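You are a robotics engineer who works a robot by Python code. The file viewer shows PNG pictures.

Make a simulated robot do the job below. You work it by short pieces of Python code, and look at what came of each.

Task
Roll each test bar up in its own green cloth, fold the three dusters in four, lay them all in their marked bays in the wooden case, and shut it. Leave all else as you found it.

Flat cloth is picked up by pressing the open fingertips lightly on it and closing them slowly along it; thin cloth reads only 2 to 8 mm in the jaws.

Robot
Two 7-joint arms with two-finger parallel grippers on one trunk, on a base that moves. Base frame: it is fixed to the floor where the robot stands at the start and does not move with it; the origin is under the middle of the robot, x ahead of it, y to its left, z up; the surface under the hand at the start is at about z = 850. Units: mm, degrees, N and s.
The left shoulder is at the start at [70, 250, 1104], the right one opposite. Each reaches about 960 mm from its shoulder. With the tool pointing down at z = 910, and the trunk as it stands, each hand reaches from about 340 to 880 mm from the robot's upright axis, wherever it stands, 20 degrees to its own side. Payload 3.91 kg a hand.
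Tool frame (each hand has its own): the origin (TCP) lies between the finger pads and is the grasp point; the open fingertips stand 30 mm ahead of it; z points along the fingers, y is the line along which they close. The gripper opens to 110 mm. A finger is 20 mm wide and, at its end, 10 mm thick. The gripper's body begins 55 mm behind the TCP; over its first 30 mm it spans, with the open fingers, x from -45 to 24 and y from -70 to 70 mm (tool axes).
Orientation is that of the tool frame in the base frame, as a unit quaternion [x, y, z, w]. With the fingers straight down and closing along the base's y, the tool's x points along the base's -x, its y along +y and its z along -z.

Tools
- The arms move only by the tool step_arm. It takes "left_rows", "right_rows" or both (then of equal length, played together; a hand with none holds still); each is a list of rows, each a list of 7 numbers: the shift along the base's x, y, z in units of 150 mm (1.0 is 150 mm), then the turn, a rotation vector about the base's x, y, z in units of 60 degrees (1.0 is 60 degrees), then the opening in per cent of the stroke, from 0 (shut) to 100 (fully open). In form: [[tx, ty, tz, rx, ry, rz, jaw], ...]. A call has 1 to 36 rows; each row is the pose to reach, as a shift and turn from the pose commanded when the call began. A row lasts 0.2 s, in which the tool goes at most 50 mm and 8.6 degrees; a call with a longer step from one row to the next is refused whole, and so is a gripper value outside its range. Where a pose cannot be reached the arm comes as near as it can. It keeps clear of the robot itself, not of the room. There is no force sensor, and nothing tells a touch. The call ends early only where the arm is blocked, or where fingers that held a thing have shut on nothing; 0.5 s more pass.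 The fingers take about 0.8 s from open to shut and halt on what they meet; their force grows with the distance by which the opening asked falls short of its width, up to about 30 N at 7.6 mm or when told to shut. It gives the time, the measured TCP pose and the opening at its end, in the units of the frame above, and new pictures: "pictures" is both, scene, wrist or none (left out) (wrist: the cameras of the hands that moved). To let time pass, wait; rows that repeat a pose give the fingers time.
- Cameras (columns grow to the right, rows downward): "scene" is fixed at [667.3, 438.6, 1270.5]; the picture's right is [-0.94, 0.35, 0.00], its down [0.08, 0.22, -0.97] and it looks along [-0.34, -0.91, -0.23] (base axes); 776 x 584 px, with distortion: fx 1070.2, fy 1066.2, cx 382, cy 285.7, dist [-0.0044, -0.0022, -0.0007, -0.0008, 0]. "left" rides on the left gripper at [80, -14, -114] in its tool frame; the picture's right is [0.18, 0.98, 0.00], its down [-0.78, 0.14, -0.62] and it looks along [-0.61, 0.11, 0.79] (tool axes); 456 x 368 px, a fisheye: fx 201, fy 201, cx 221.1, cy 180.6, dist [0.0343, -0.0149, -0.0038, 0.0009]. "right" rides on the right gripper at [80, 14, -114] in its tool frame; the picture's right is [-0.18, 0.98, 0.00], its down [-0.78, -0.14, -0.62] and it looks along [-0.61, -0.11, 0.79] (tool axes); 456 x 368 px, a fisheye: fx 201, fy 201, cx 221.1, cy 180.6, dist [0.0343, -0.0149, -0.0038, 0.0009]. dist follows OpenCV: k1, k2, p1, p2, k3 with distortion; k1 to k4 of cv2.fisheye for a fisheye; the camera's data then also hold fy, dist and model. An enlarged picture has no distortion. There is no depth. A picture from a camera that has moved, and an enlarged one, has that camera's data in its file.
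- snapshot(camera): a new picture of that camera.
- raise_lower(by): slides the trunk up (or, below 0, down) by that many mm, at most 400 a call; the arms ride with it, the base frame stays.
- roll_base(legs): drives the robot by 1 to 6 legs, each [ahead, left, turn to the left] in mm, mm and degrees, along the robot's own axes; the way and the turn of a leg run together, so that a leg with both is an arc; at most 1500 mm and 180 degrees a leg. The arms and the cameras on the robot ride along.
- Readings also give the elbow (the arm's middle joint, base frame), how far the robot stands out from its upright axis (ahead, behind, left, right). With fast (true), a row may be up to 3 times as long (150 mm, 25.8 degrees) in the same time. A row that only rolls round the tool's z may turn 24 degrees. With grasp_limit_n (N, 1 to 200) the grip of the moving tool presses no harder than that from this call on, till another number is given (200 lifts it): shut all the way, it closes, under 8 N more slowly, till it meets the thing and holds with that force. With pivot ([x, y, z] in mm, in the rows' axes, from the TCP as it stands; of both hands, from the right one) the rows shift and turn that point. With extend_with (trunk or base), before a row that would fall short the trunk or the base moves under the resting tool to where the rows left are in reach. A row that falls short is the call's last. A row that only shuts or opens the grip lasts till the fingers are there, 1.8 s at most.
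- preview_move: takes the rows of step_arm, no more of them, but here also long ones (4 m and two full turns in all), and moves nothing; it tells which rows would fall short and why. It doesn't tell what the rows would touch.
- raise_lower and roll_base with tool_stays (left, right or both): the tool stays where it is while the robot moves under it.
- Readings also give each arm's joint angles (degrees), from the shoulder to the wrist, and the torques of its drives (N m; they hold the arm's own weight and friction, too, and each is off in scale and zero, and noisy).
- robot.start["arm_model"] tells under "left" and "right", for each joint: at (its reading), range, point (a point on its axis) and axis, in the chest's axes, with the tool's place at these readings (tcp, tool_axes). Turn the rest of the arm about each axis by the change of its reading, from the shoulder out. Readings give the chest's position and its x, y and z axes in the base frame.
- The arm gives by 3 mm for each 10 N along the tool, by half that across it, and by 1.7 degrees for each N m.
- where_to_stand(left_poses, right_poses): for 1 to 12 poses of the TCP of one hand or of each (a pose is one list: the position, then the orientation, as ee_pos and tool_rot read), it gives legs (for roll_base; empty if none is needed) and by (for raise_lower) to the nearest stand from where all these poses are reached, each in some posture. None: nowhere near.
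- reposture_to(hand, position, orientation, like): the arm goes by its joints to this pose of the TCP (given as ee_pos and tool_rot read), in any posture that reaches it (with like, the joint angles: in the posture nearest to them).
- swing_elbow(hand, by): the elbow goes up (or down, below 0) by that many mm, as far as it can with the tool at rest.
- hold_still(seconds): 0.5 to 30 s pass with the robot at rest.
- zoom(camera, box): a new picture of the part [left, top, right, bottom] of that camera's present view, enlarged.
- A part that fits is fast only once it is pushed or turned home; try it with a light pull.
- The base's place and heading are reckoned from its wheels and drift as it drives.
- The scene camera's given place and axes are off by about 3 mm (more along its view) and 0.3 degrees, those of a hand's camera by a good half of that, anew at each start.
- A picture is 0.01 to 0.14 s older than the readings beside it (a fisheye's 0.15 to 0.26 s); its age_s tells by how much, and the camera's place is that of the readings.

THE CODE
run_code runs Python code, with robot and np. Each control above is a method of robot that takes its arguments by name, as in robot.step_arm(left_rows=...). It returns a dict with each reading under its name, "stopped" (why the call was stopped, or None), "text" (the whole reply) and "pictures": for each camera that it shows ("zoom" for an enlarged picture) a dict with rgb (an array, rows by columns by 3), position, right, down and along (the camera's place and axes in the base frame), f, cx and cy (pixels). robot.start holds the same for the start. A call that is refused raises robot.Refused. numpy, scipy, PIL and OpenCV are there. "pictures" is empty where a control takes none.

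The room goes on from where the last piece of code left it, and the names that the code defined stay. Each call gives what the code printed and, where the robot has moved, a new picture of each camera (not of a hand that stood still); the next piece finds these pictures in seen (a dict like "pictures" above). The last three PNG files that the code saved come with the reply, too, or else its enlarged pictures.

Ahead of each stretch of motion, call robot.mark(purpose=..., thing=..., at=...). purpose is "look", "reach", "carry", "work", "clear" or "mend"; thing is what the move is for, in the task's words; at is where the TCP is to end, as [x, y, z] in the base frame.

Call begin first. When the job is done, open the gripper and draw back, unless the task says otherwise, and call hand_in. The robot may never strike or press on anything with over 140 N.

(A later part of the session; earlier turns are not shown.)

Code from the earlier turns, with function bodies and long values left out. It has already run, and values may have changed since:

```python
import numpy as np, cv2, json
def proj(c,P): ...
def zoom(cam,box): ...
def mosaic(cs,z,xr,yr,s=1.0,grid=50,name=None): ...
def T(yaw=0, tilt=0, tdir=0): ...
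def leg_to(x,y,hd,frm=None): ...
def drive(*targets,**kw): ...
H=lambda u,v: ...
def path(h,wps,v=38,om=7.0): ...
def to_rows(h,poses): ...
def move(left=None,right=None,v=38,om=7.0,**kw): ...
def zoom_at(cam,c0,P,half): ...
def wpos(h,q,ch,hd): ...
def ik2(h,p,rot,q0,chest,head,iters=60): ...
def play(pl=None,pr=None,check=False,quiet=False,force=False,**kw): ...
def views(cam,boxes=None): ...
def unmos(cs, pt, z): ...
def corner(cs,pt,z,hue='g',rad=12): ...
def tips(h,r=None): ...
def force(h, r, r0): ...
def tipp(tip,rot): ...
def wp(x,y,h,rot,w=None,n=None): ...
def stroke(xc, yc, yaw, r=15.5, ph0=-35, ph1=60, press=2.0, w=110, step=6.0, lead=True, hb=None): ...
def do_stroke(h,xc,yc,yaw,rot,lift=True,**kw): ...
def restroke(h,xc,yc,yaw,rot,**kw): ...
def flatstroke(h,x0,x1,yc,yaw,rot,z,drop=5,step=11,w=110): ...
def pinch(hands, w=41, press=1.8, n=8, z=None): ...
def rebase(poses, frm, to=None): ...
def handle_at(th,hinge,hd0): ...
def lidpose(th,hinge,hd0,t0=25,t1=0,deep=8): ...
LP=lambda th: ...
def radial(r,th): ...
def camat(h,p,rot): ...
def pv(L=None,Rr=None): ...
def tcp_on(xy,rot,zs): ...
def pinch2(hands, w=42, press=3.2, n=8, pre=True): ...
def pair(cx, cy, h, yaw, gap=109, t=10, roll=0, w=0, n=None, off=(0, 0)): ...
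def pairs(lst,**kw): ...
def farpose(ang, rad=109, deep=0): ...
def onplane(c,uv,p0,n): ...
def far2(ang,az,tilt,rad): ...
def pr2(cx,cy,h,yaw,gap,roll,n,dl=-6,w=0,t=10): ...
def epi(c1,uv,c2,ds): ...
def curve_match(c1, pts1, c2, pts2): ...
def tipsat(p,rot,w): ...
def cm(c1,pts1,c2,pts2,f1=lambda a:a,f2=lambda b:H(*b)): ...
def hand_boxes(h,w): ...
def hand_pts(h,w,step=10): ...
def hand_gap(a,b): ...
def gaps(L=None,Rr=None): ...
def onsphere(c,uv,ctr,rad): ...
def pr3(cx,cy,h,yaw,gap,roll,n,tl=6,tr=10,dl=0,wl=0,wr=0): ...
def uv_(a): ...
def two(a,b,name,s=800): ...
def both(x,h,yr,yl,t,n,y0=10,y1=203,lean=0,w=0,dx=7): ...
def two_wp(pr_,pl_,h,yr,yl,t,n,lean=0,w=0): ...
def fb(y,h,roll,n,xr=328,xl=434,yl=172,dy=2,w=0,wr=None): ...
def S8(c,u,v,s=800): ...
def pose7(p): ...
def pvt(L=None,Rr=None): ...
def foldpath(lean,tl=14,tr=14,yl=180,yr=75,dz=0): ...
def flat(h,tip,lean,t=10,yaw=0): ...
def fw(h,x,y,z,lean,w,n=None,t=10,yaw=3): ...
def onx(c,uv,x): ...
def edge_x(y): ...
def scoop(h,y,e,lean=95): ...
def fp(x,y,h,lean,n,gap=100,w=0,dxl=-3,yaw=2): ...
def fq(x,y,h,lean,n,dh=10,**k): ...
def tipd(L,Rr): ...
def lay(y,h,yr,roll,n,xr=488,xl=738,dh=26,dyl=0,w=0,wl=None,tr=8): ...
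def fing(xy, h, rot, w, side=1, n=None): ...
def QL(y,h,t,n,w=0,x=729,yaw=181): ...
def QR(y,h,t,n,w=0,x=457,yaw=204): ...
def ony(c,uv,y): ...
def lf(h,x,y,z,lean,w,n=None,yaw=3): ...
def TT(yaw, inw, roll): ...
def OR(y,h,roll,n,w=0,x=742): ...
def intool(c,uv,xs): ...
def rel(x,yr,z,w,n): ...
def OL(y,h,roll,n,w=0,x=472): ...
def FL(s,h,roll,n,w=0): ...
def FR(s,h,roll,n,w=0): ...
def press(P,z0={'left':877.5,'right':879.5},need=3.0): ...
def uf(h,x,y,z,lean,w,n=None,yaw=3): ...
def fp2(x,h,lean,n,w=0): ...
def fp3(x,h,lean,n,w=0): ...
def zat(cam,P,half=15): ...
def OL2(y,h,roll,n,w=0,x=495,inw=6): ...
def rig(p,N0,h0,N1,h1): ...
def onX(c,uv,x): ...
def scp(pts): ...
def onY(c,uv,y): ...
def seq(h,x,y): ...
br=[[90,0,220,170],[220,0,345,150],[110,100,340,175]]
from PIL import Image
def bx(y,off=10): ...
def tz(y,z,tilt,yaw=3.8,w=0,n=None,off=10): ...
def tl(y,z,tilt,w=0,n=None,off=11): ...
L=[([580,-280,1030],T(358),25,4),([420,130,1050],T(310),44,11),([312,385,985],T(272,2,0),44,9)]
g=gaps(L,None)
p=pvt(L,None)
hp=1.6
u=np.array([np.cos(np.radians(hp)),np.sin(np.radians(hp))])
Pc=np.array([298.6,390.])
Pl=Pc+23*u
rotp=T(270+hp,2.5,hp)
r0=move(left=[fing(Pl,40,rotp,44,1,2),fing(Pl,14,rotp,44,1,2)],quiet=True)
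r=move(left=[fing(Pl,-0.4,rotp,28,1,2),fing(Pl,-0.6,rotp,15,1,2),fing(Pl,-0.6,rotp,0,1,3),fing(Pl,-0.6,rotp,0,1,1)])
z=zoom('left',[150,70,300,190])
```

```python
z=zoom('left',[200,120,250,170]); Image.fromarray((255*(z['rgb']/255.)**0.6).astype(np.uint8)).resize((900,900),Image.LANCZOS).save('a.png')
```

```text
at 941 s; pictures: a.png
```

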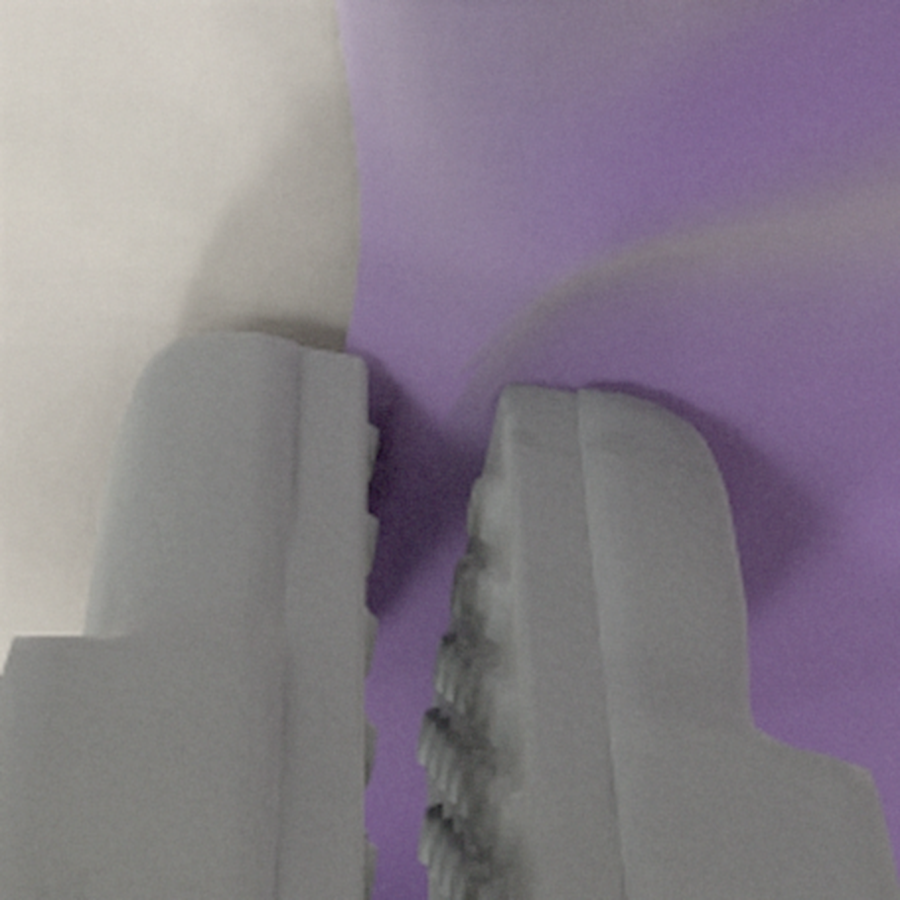

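```python
robot.mark(purpose='carry',thing='folded purple duster',at=[598,-205,1085])
try:
    r=move(left=[fing(Pl+1*u,6,rotp,0,1,1),fing(Pl+4*u,25,rotp,0,1,2)])
except Exception as e: print(e)
z=zoom('left',[150,50,310,190]); z2=zoom('left',[200,120,250,170])
Image.fromarray(np.hstack([cv2.resize(br(z,0.7),(914,800),interpolation=cv2.INTER_CUBIC),cv2.resize(br(z2,0.6),(800,800),interpolation=cv2.INTER_CUBIC)])).save('a.png') if 'br' in globals() else two(z,z2,'a.png')
```

```text
t 941.6 stopped None base [27.8, -260.2, 3.5] chest z 1268.9
  left [325.5, 390.3, 903.6] err [ 1.2 -0.4  0.1] rot err 0.2 w 1.7 q [72, 102, -103, 107, 84, -57, -85] elb [-4, 386, 1284]
  right [499.2, -649.8, 1110.4] err [-0.8  0.2  0.4] rot err 0.3 w 59.9 q [81, 81, -75, 121, 92, -96, 40] elb [217, -890, 1261]
Traceback (most recent call last):
  File "code396", line 6, in <module>
    Image.fromarray(np.hstack([cv2.resize(br(z,0.7),(914,800),interpolation=cv2.INTER_CUBIC),cv2.resize(br(z2,0.6),(800,800),interpolation=cv2.INTER_CUBIC)])).save('a.png') if 'br' in globals() else two(z,z2,'a.png')
                                          ~~^^^^^^^
TypeError: 'list' object is not callable
at 942 s; pictures: scene, left, 3568_zoom.png, 3569_zoom.png
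```

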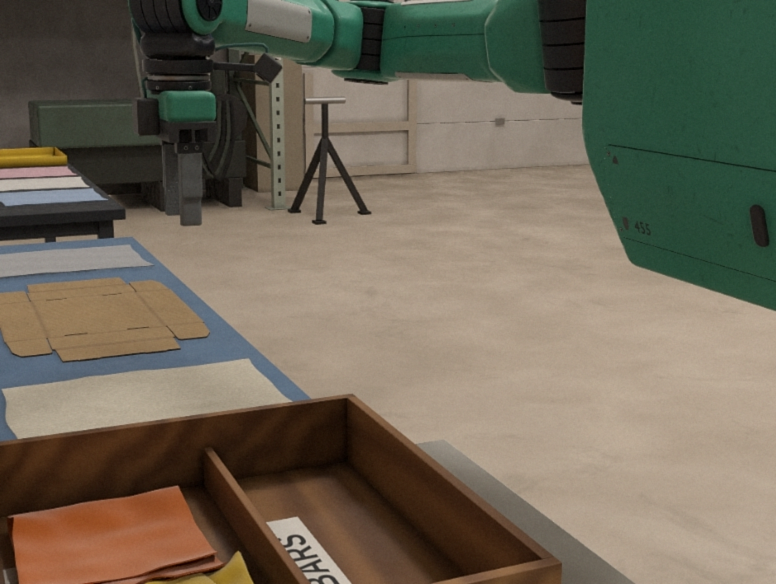

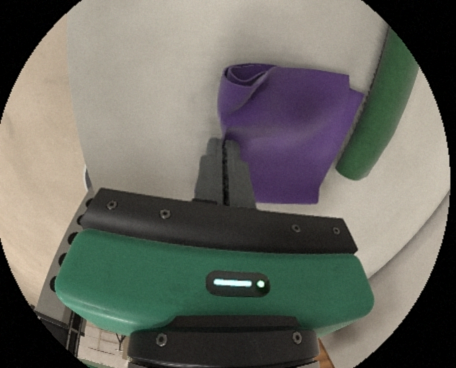

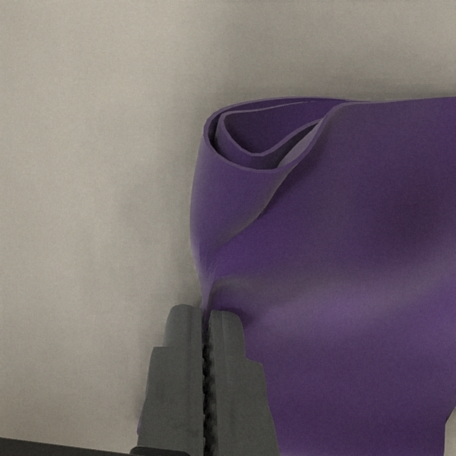

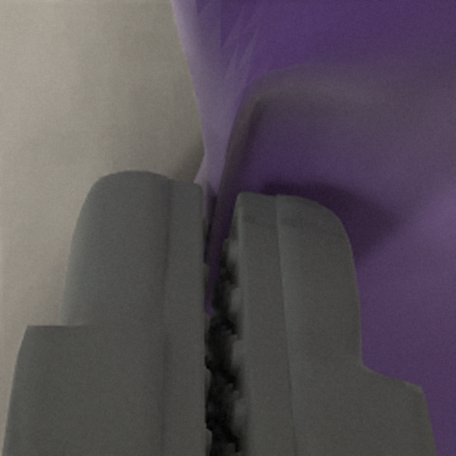

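```python
def gam(c,g=0.6): return (255*(c['rgb']/255.)**g).astype(np.uint8)
V=views('left',[[200,40,320,150],[280,40,400,160],[240,110,380,220]])
A=mosaic(V,854,(280,520),(290,500),3.6,50,'a.png')
im=np.array(Image.open('a.png')); Image.fromarray((255*(im/255.)**0.7).astype(np.uint8)).save('a.png')
z=zoom('left',[310,55,380,125]); Image.fromarray(gam(z)).resize((800,800),Image.LANCZOS).save('b.png')
```

```text
at 942 s; pictures: a.png, b.png
```

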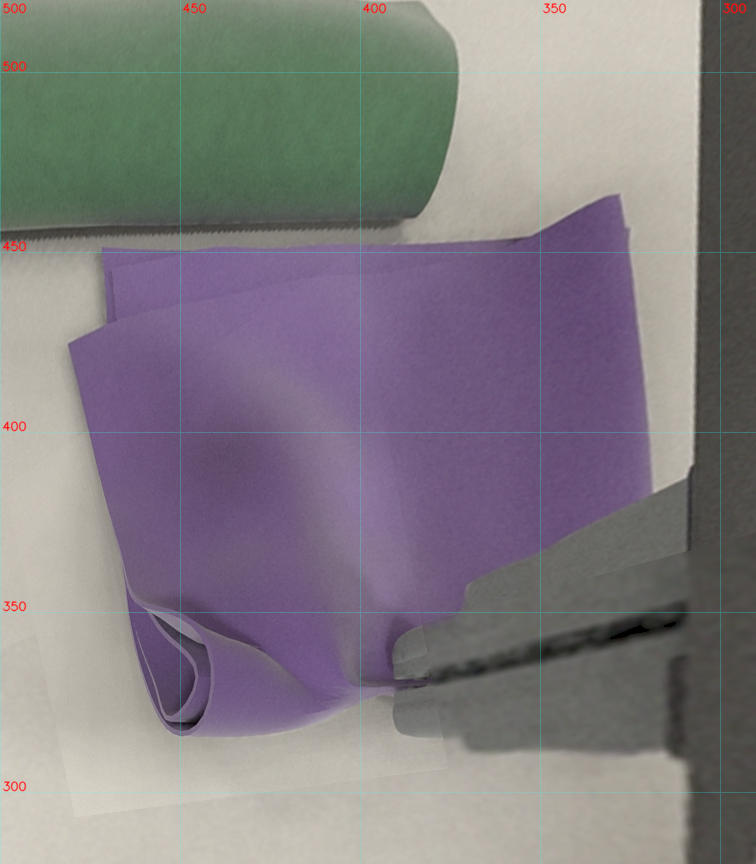

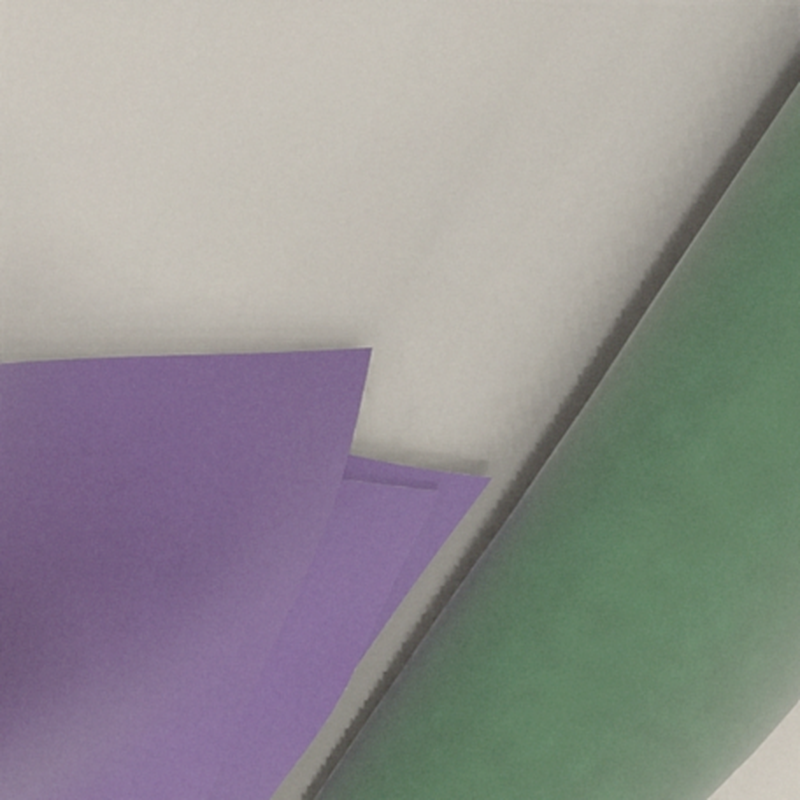

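```python
robot.mark(purpose='mend',thing='folded purple duster (grip too shallow, grip anew)',at=[318,392,880])
Pq=np.array([323.,391.5]); rq=T(270+hp,3,hp)
try:
    r=move(left=[fing(Pq,8,rotp,0,1,2),fing(Pq+6*u,8,rotp,12,1,2),fing(Pq+10*u,24,rotp,24,1,2),fing(Pq+18*u,30,rq,52,1,2)])
except Exception as e: print(e)
V=views('left',[[170,40,290,160],[280,40,400,160],[170,110,290,220],[260,110,380,220]])
A=mosaic(V,854,(280,520),(290,500),3.6,50,'a.png')
im=np.array(Image.open('a.png')); Image.fromarray((255*(im/255.)**0.7).astype(np.uint8)).save('a.png')
```

```text
t 943.7 stopped None base [27.8, -260.2, 3.5] chest z 1269.0
  left [314.9, 390.7, 907.2] err [ 1.4 -0.5  0.1] rot err 0.4 w 47.7 q [71, 104, -103, 108, 83, -56, -86] elb [-15, 383, 1289]
  right [499.1, -649.8, 1110.4] err [-0.9  0.2  0.4] rot err 0.3 w 59.9 q [81, 81, -75, 121, 92, -96, 40] elb [217, -890, 1261]
at 944 s; pictures: scene, left, a.png
```

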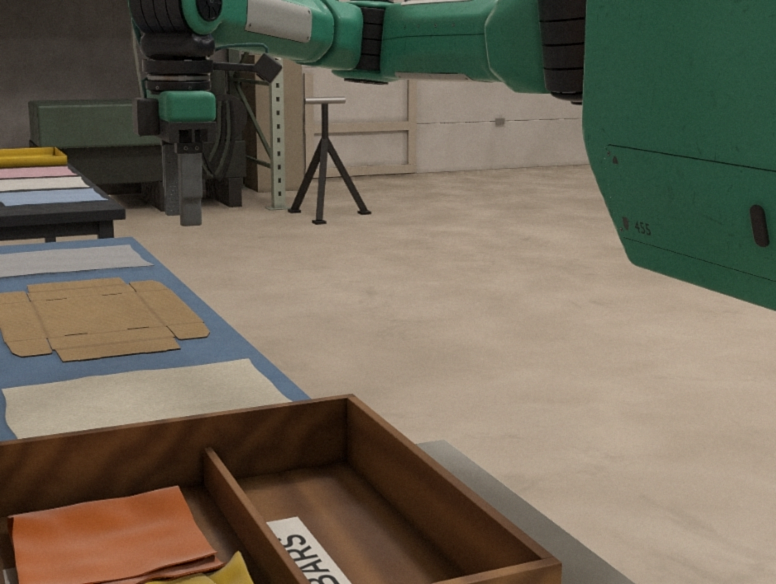

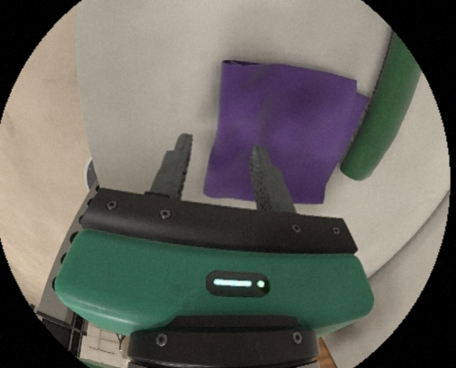

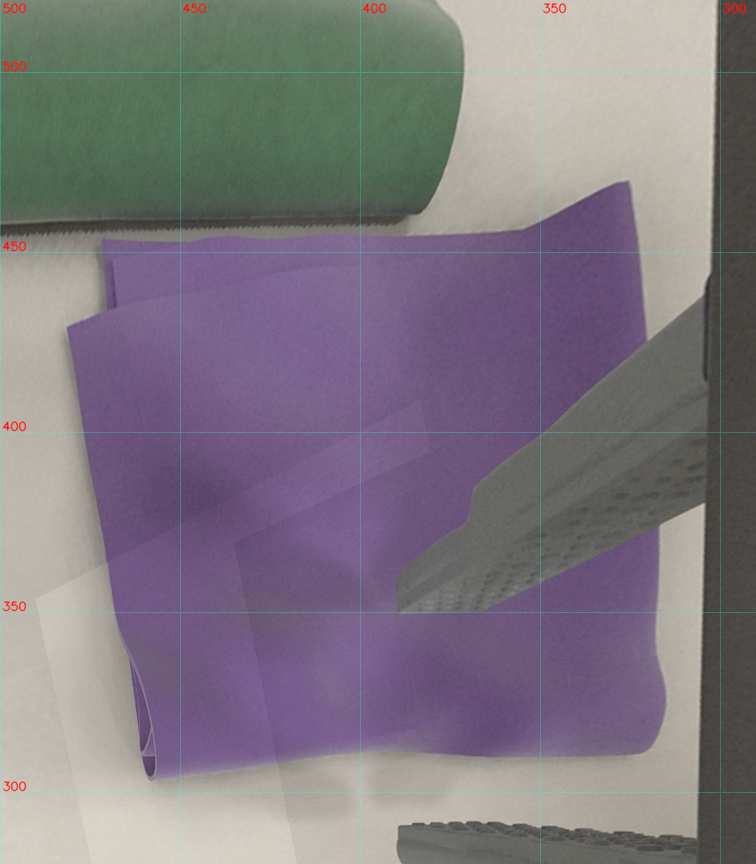

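```python
Pl=np.array([344.5,390.5])
def rt(t): return T(270+hp,t,hp)
r0=move(left=[fing(Pl,14,rt(3),52,1,2)],quiet=True)
r=move(left=[fing(Pl,3,rt(3),52,1,1),fing(Pl,-0.3,rt(3),52,1,1),fing(Pl,-0.3,rt(4),36,1,2),fing(Pl,-0.3,rt(5.5),22,1,2)]); print(force('left',r,r0))
z=zoom('left',[150,50,310,190]); Image.fromarray(gam(z,0.7)).resize((1030,900),Image.LANCZOS).save('a.png')
```

```text
t 946.2 stopped None base [27.8, -260.2, 3.5] chest z 1268.9
  left [331.6, 388.8, 878.8] err [ 0.9 -1.3  1.8] rot err 0.2 w 18.2 q [69, 100, -105, 105, 83, -50, -84] elb [9, 389, 1282]
  right [499.0, -650.3, 1110.1] err [-1.  -0.3  0.1] rot err 0.3 w 59.9 q [81, 81, -75, 121, 92, -96, 40] elb [217, -890, 1261]
[-2.  -0.7  4.3]
at 946 s; pictures: scene, left, a.png
```

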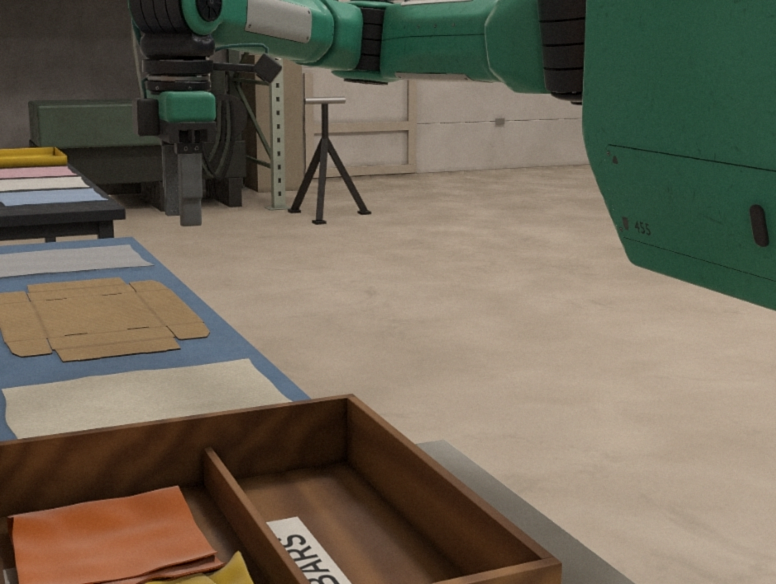

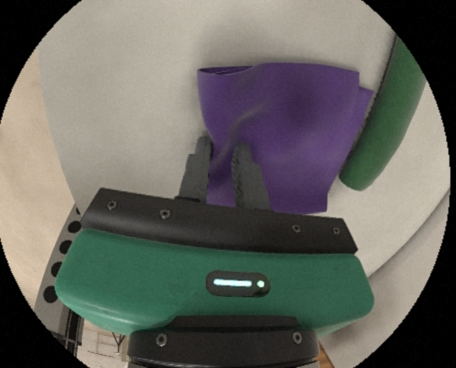

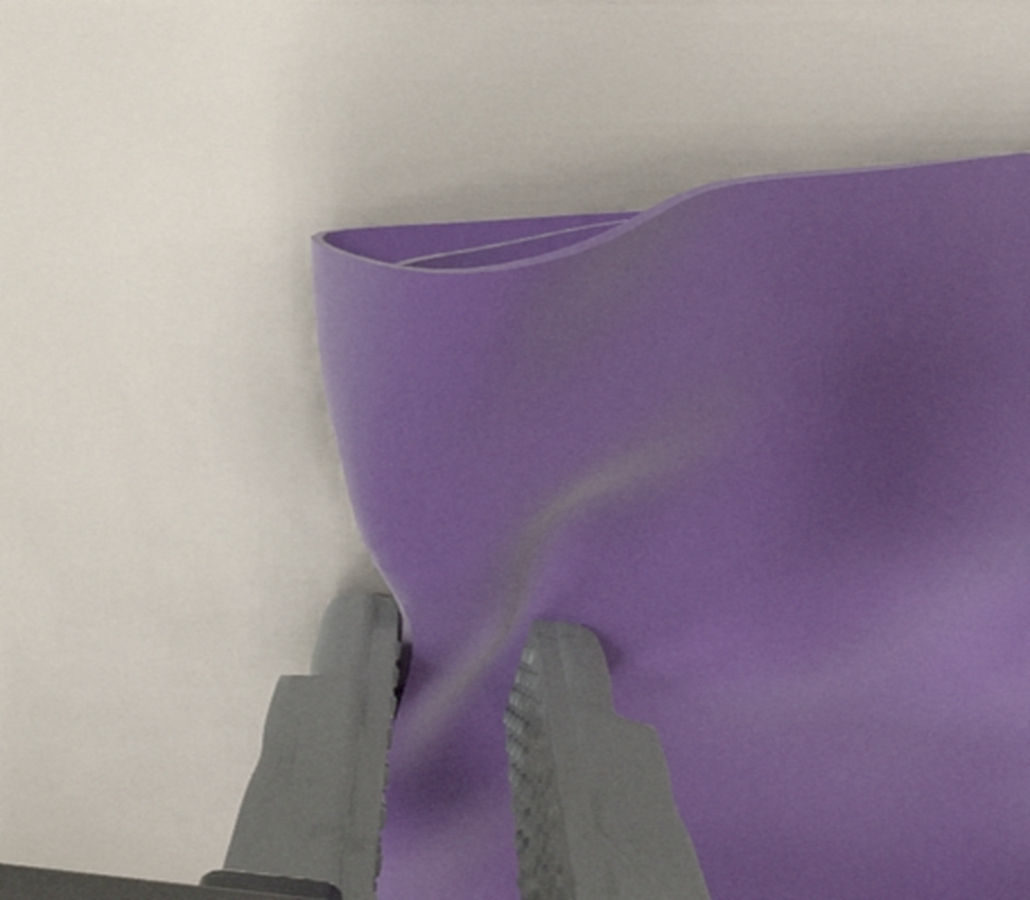

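```python
r=move(left=[fing(Pl,-0.4,rt(7),12,1,2),fing(Pl,-0.2,rt(7),0,1,3),fing(Pl,-0.2,rt(7),0,1,1)]); print(force('left',r,r0))
z=zoom('left',[150,50,310,190]); z2=zoom('left',[200,120,250,170])
Image.fromarray(np.hstack([cv2.resize(gam(z,0.7),(914,800),interpolation=cv2.INTER_CUBIC),cv2.resize(gam(z2,0.6),(800,800),interpolation=cv2.INTER_CUBIC)])).save('a.png')
```

```text
t 947.9 stopped None base [27.8, -260.2, 3.5] chest z 1268.9
  left [340.9, 389.3, 879.6] err [ 0.1 -1.1  1.5] rot err 0.2 w 4.0 q [69, 99, -104, 105, 83, -49, -84] elb [12, 389, 1280]
  right [499.0, -650.3, 1110.2] err [-1.  -0.3  0.2] rot err 0.3 w 59.9 q [81, 81, -75, 121, 92, -96, 40] elb [217, -890, 1261]
[-2.2 -0.9  4.1]
at 948 s; pictures: scene, left, a.png
```

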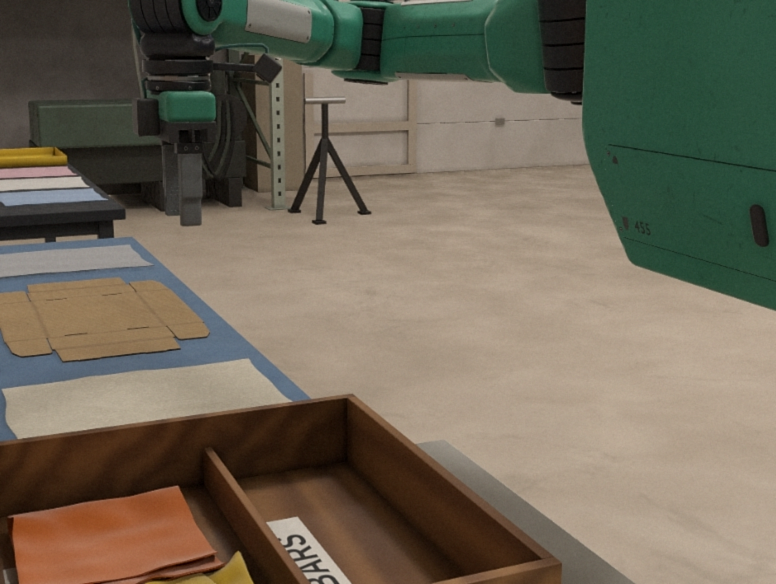

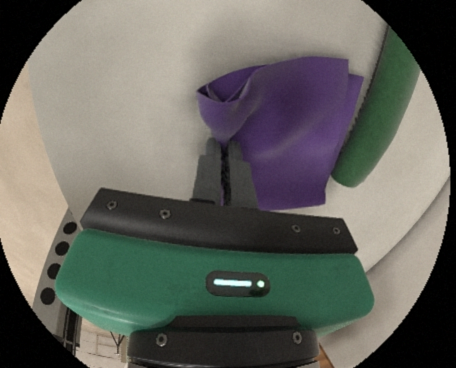

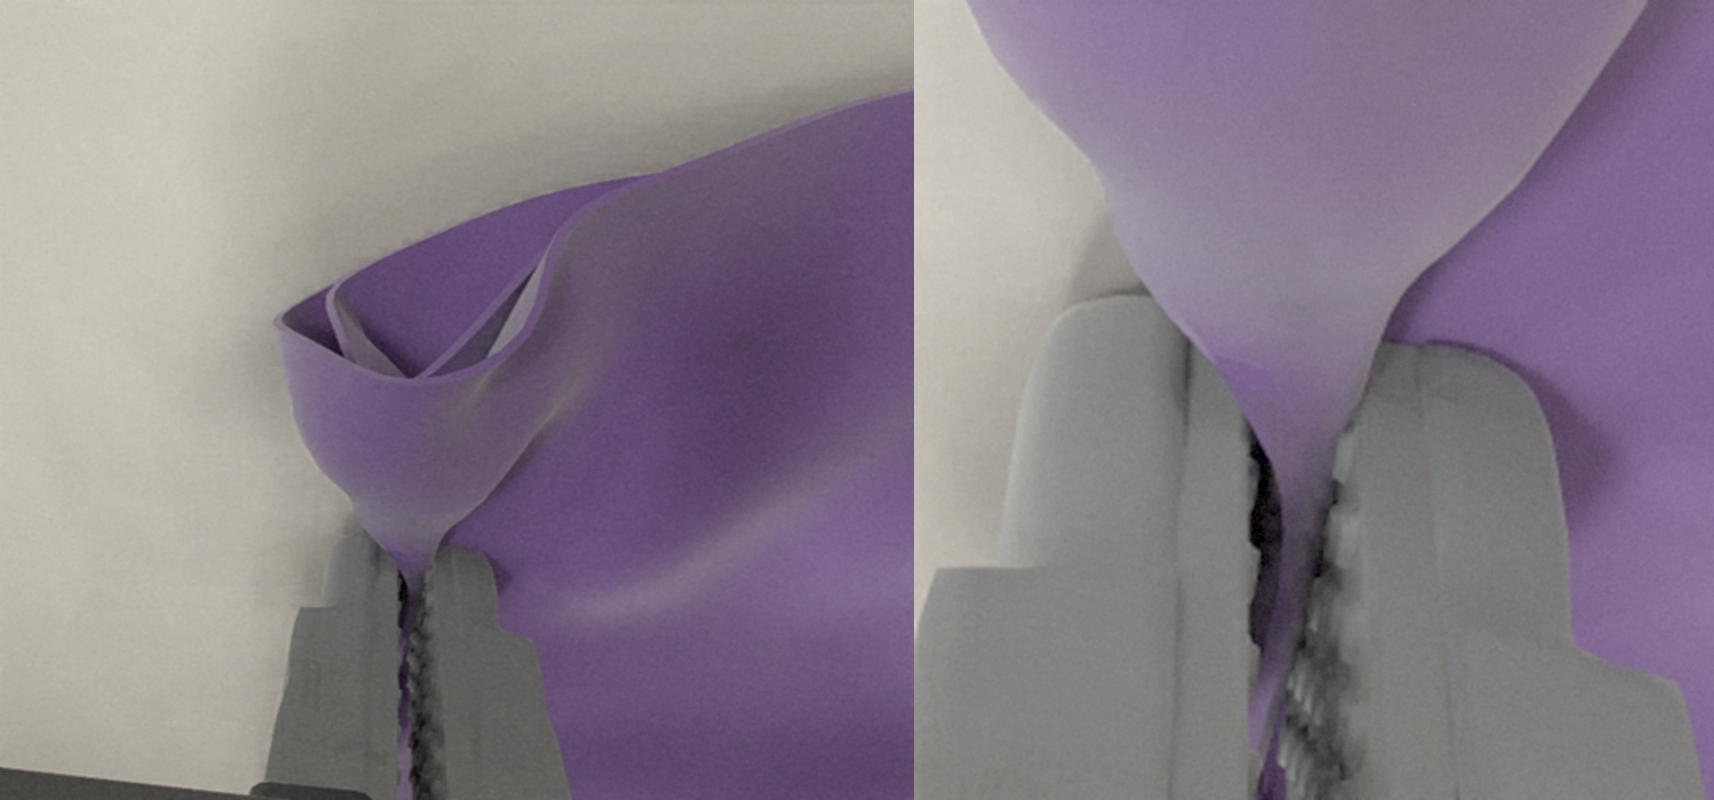

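```python
robot.mark(purpose='carry',thing='folded purple duster',at=[598,-205,1085])
r=move(left=[fing(Pl+0*u,25,rt(7),0,1,2),fing(Pl+16*u,70,rt(6),0,1,2),fing(Pl+42*u,118,rt(4),0,1,2),fing(Pl+62*u,175,rt(1),0,1,3)])
z=zoom('left',[130,20,330,200]); Image.fromarray(gam(z,0.7)).resize((1000,900),Image.LANCZOS).save('a.png')
```

```text
t 950.1 stopped None base [27.8, -260.2, 3.5] chest z 1268.9
  left [407.3, 391.3, 1053.4] err [ 1.3 -0.9 -0.1] rot err 0.3 w 3.8 q [80, 96, -84, 103, 90, -84, -85] elb [31, 392, 1276]
  right [499.3, -649.8, 1110.3] err [-0.7  0.2  0.3] rot err 0.3 w 59.9 q [81, 81, -75, 121, 92, -96, 40] elb [217, -890, 1261]
at 950 s; pictures: scene, left, a.png
```

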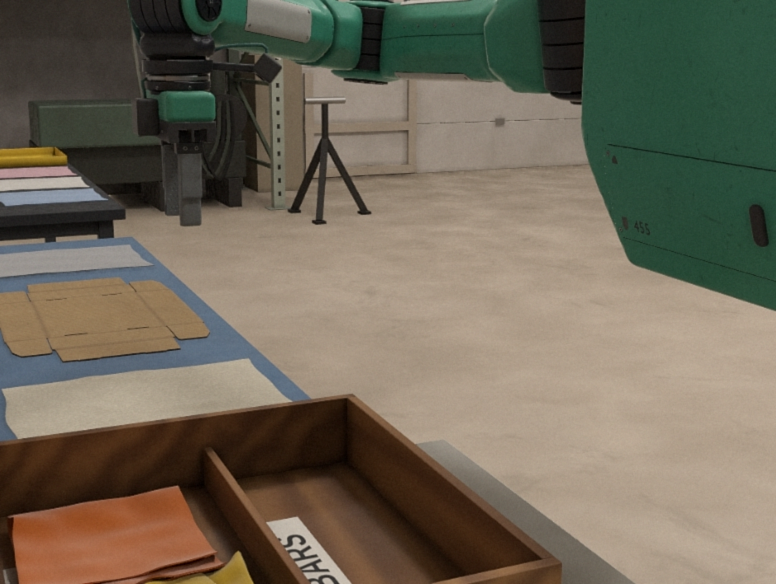

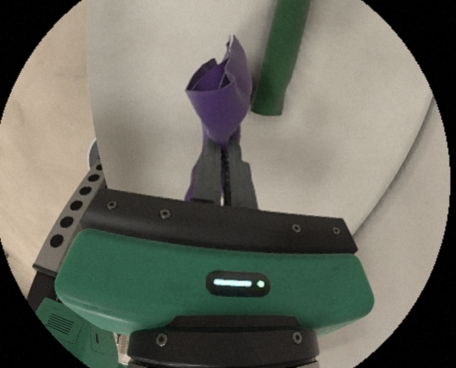

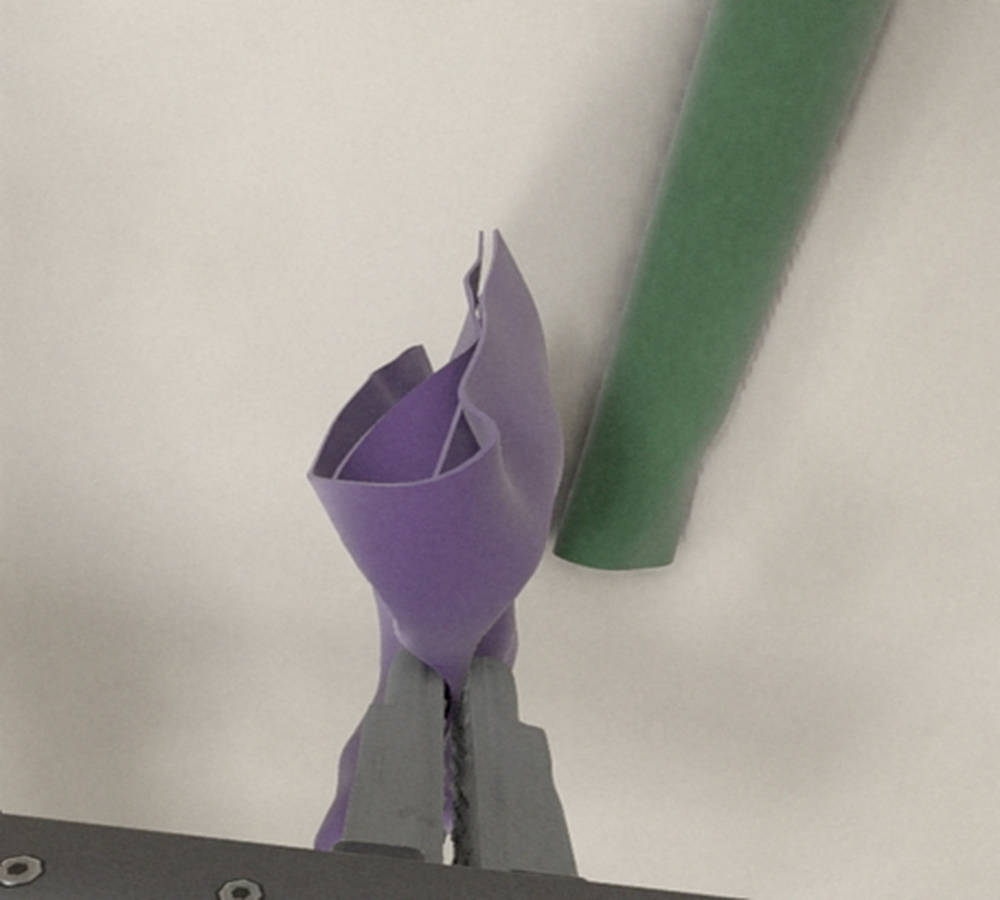

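```python
L=[([440,300,1110],T(285),0,4),([540,-20,1130],T(338),0,10),([598,-180,1100],T(363.8),0,7)]
g=gaps(L,None); p=pvt(L,None); print(min(g),p)
if min(g)>20 and p=='OK':
    r=move(left=L)
    zl=zoom('left',[130,20,310,200]); zs=zoom('scene',[0,310,330,584]); zr=zoom('right',[385,100,455,200])
    Image.fromarray(np.hstack([cv2.resize(gam(zl,0.7),(700,700),interpolation=cv2.INTER_CUBIC),cv2.resize(gam(zs,0.7),(843,700),interpolation=cv2.INTER_CUBIC),cv2.resize(gam(zr,0.7),(490,700),interpolation=cv2.INTER_CUBIC)])).save('a.png')
```

```text
329 OK
t 957.5 stopped None base [27.8, -260.2, 3.5] chest z 1268.8
  left [598.9, -180.8, 1099.7] err [ 0.9 -0.8 -0.3] rot err 0.3 w 3.8 q [89, 24, -86, 96, 90, -94, 73] elb [446, 159, 1265]
  right [499.4, -651.2, 1109.5] err [-0.6 -1.2 -0.5] rot err 0.3 w 59.9 q [83, 81, -77, 122, 92, -96, 40] elb [216, -891, 1263]
at 958 s; pictures: scene, left
```

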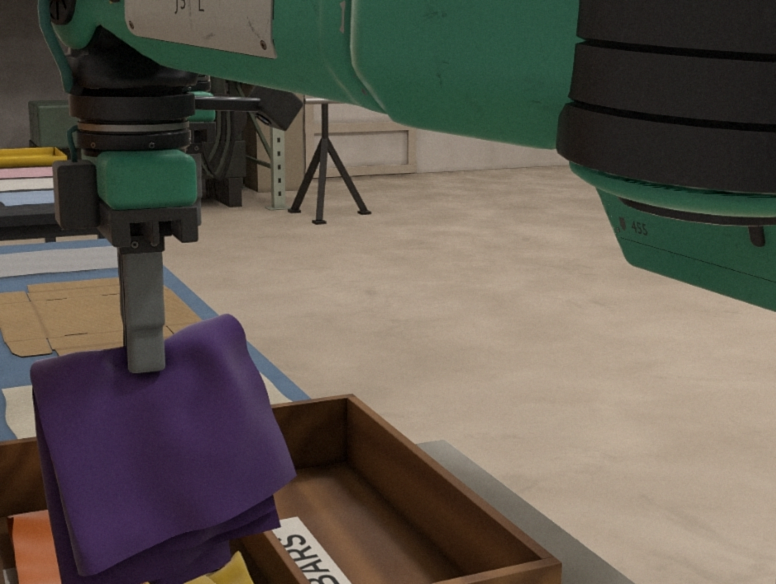

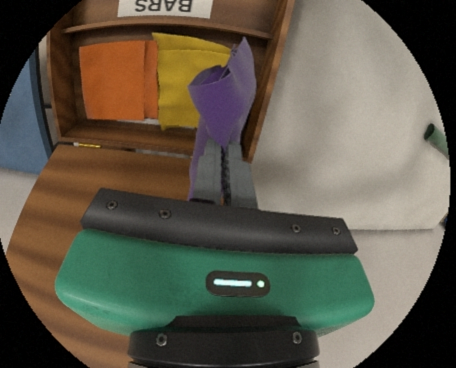

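```python
Image.fromarray(np.hstack([cv2.resize(gam(zl,0.7),(700,700),interpolation=cv2.INTER_CUBIC),cv2.resize(gam(zs,0.6),(843,700),interpolation=cv2.INTER_CUBIC),cv2.resize(gam(zr,0.6),(490,700),interpolation=cv2.INTER_CUBIC)])).save('a.png')
sc=robot.snapshot(camera='scene')['pictures']['scene']
for uv in [(32,365),(232,314),(146,372),(80,572),(295,475),(279,526),(230,560),(58,583)]: print(uv,onY(sc,uv,-180).round(0))
```

```text
(32, 365) [ 650. -180. 1084.]
(232, 314) [ 533. -180. 1104.]
(146, 372) [ 586. -180. 1073.]
(80, 572) [ 632. -180.  950.]
(295, 475) [ 496. -180.  993.]
(279, 526) [ 507. -180.  959.]
(230, 560) [ 540. -180.  941.]
(58, 583) [ 645. -180.  945.]
at 959 s; pictures: none, as the robot has not moved
```

View a.png

```text
The path a.png is not an absolute path, it should start with `/`. Maybe you meant /a.png?
```

```python
Image.fromarray(np.hstack([cv2.resize(gam(zl,0.7),(700,700),interpolation=cv2.INTER_CUBIC),cv2.resize(gam(zs,0.6),(843,700),interpolation=cv2.INTER_CUBIC)])).save('c.png')
Image.fromarray(cv2.resize(gam(zr,0.6),(630,900),interpolation=cv2.INTER_CUBIC)).save('d.png')
```

```text
at 959 s; pictures: c.png, d.png
```

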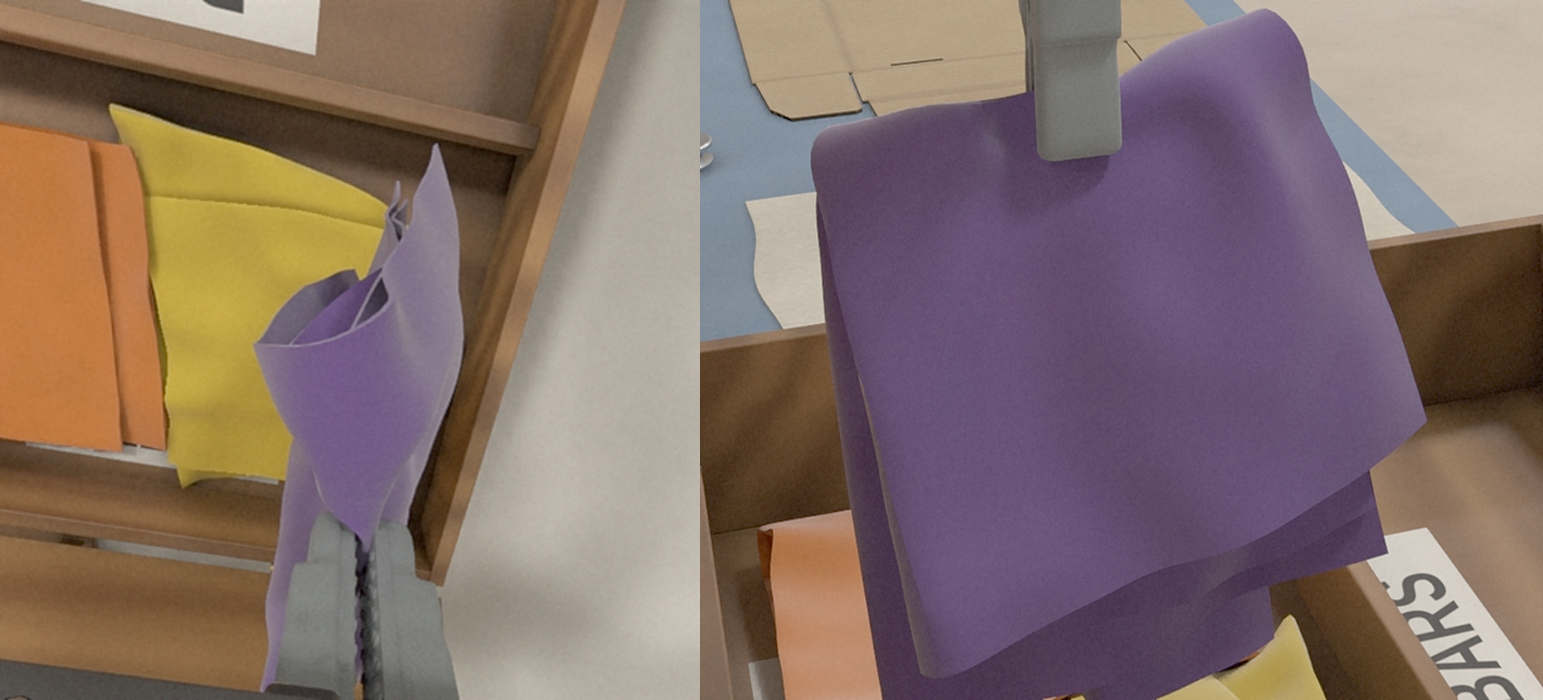

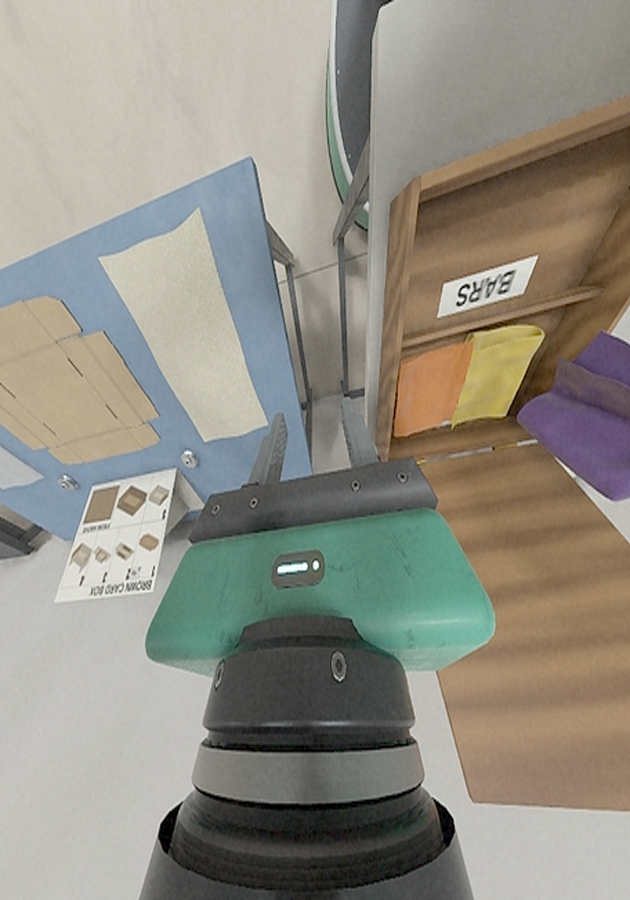

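```python
c=robot.snapshot(camera='right')['pictures']['right']
print(proj(c,[[600,-200,920],[600,-200,1070],[520,-200,930],[660,-200,920]]).round())
zr=zoom('right',[400,125,444,185]); Image.fromarray(cv2.resize(gam(zr,0.55),(660,900),interpolation=cv2.INTER_CUBIC)).save('d.png')
z2=zoom('left',[185,25,265,105]); Image.fromarray(cv2.resize(gam(z2,0.6),(900,900),interpolation=cv2.INTER_CUBIC)).save('c.png')
```

```text
[[417. 146.]
 [457. 186.]
 [429. 117.]
 [409. 167.]]
at 959 s; pictures: d.png, c.png
```

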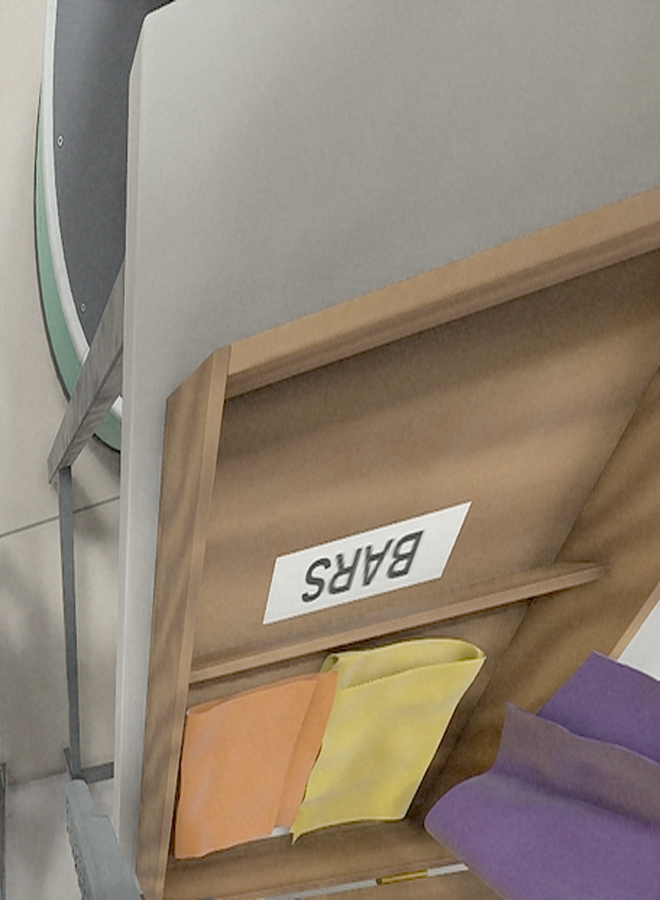

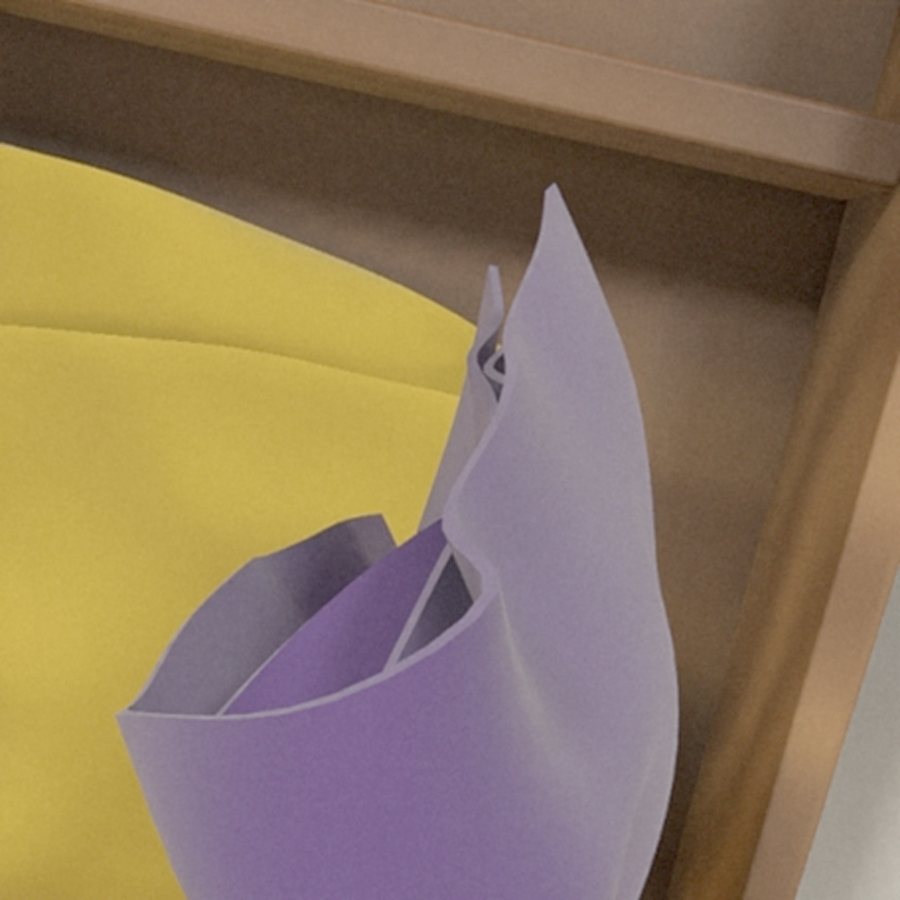

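```python
def tp(y,z,tilt,inw=15,w=0,n=None,off=5,yaw=363.8):
    rot=TT(yaw,inw,-tilt); return (tipp([bx(y,off),y,z],rot),rot,w,n)
L=[tp(-205,1042,0,n=4),tp(-222,1022,3,n=2),tp(-285,1008,8,n=4),tp(-338,993,8,n=4)]
g=gaps(L,None); p=pvt(L,None); print(min(g),p)
def look3():
    zl=zoom('left',[150,10,350,210]); zs=zoom('scene',[0,330,300,584]); zr=zoom('right',[365,100,425,180])
    Image.fromarray(np.hstack([cv2.resize(gam(zl,0.65),(750,750),interpolation=cv2.INTER_CUBIC),cv2.resize(gam(zs,0.6),(886,750),interpolation=cv2.INTER_CUBIC)])).save('c.png')
    Image.fromarray(cv2.resize(gam(zr,0.6),(675,900),interpolation=cv2.INTER_CUBIC)).save('d.png')
    return zl,zs,zr
if min(g)>20 and p=='OK':
    r=move(left=L); zl,zs,zr=look3()
```

```text
155 OK
t 962.6 stopped None base [27.8, -260.2, 3.5] chest z 1268.9
  left [595.6, -342.9, 1021.6] err [ 1.2 -0.8 -0.1] rot err 0.2 w 3.8 q [86, 0, -94, 86, 70, -91, 88] elb [479, -2, 1238]
  right [499.6, -651.4, 1109.6] err [-0.4 -1.4 -0.4] rot err 0.3 w 59.9 q [83, 81, -77, 122, 92, -96, 40] elb [216, -890, 1263]
at 963 s; pictures: scene, left, c.png, d.png
```

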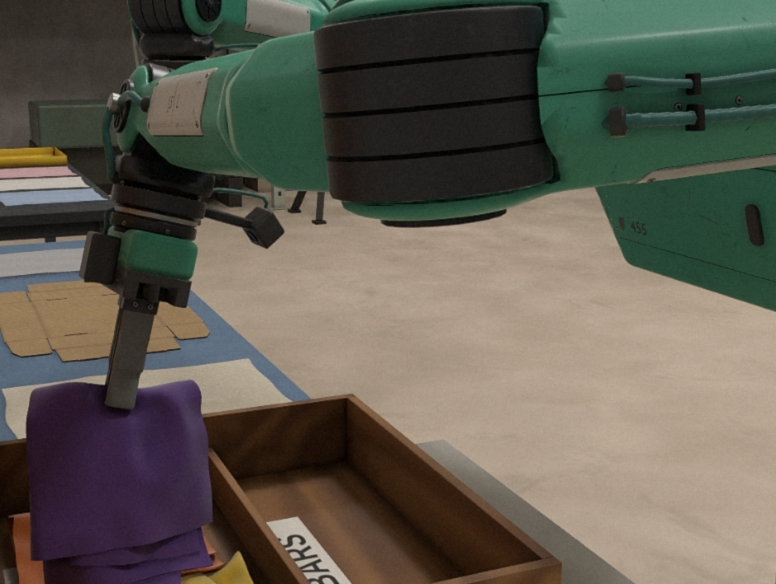

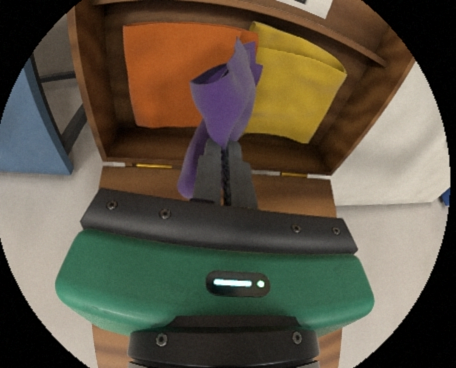

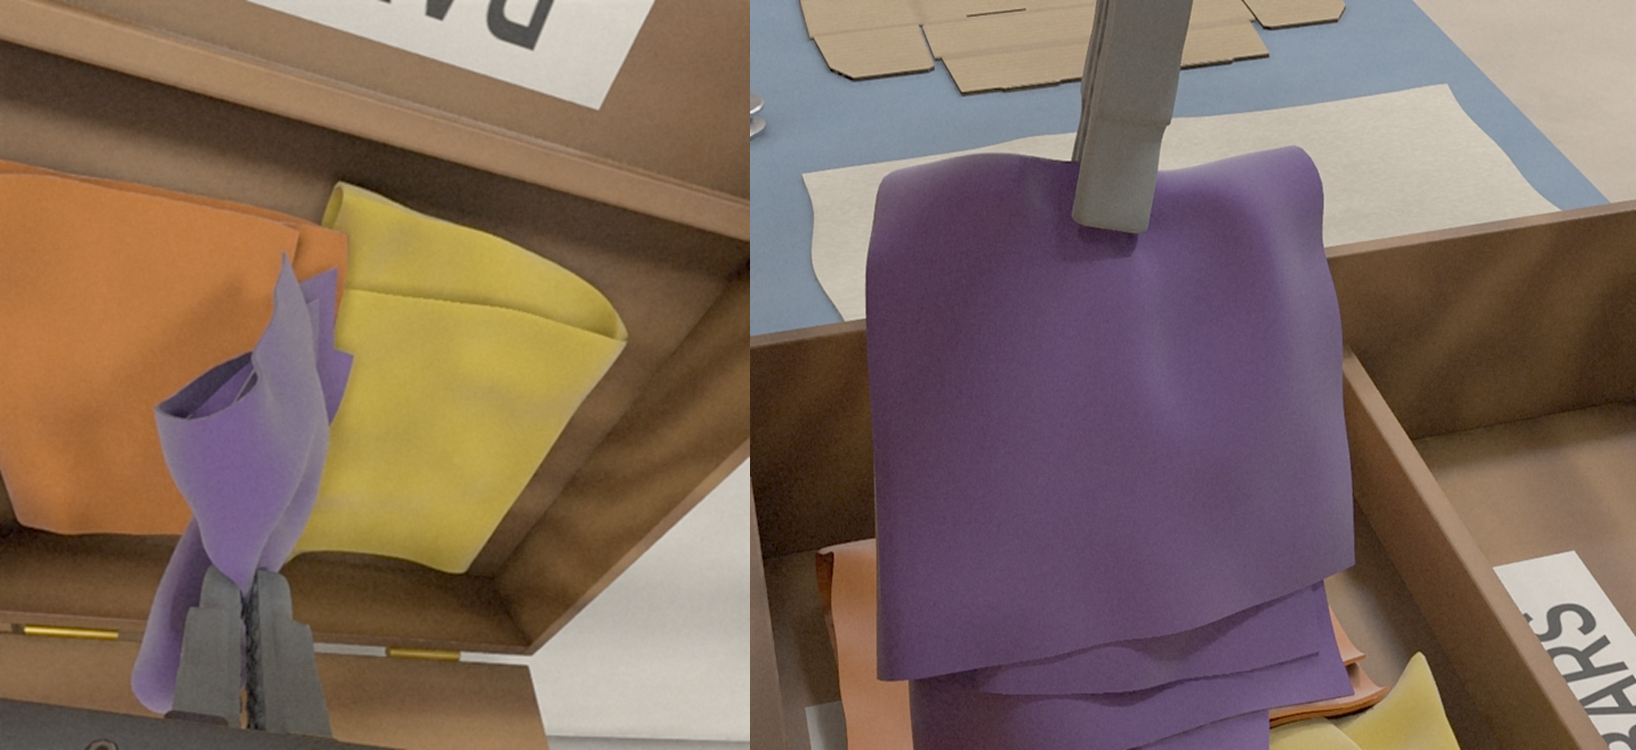

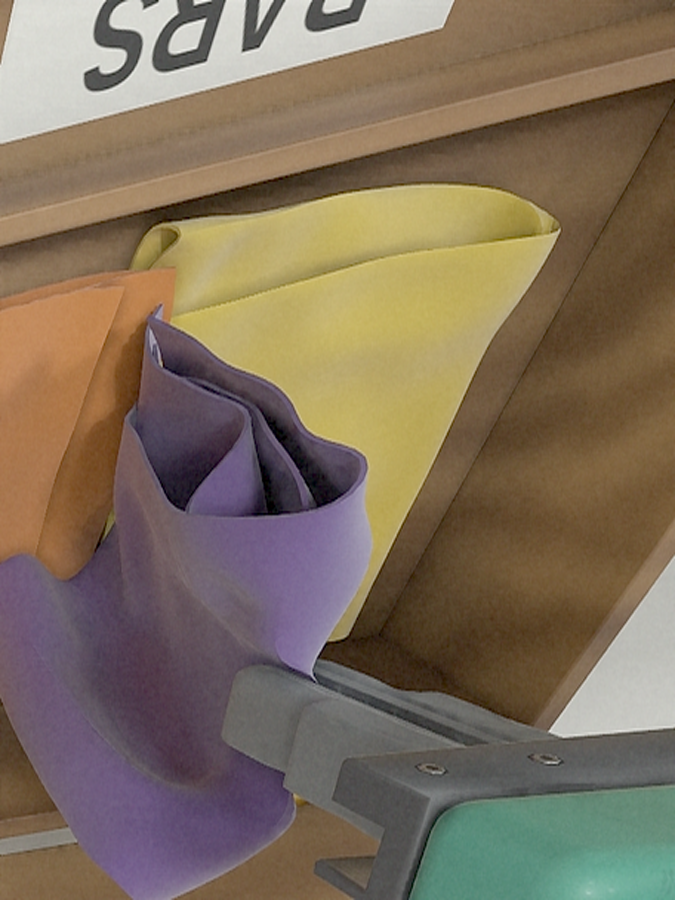

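```python
zr=zoom('right',[335,110,425,200]); Image.fromarray(cv2.resize(gam(zr,0.6),(1000,1000),interpolation=cv2.INTER_CUBIC)).save('d.png')
z2=zoom('left',[150,90,250,210]); Image.fromarray(cv2.resize(gam(z2,0.6),(750,900),interpolation=cv2.INTER_CUBIC)).save('c.png')
```

```text
at 963 s; pictures: d.png, c.png
```

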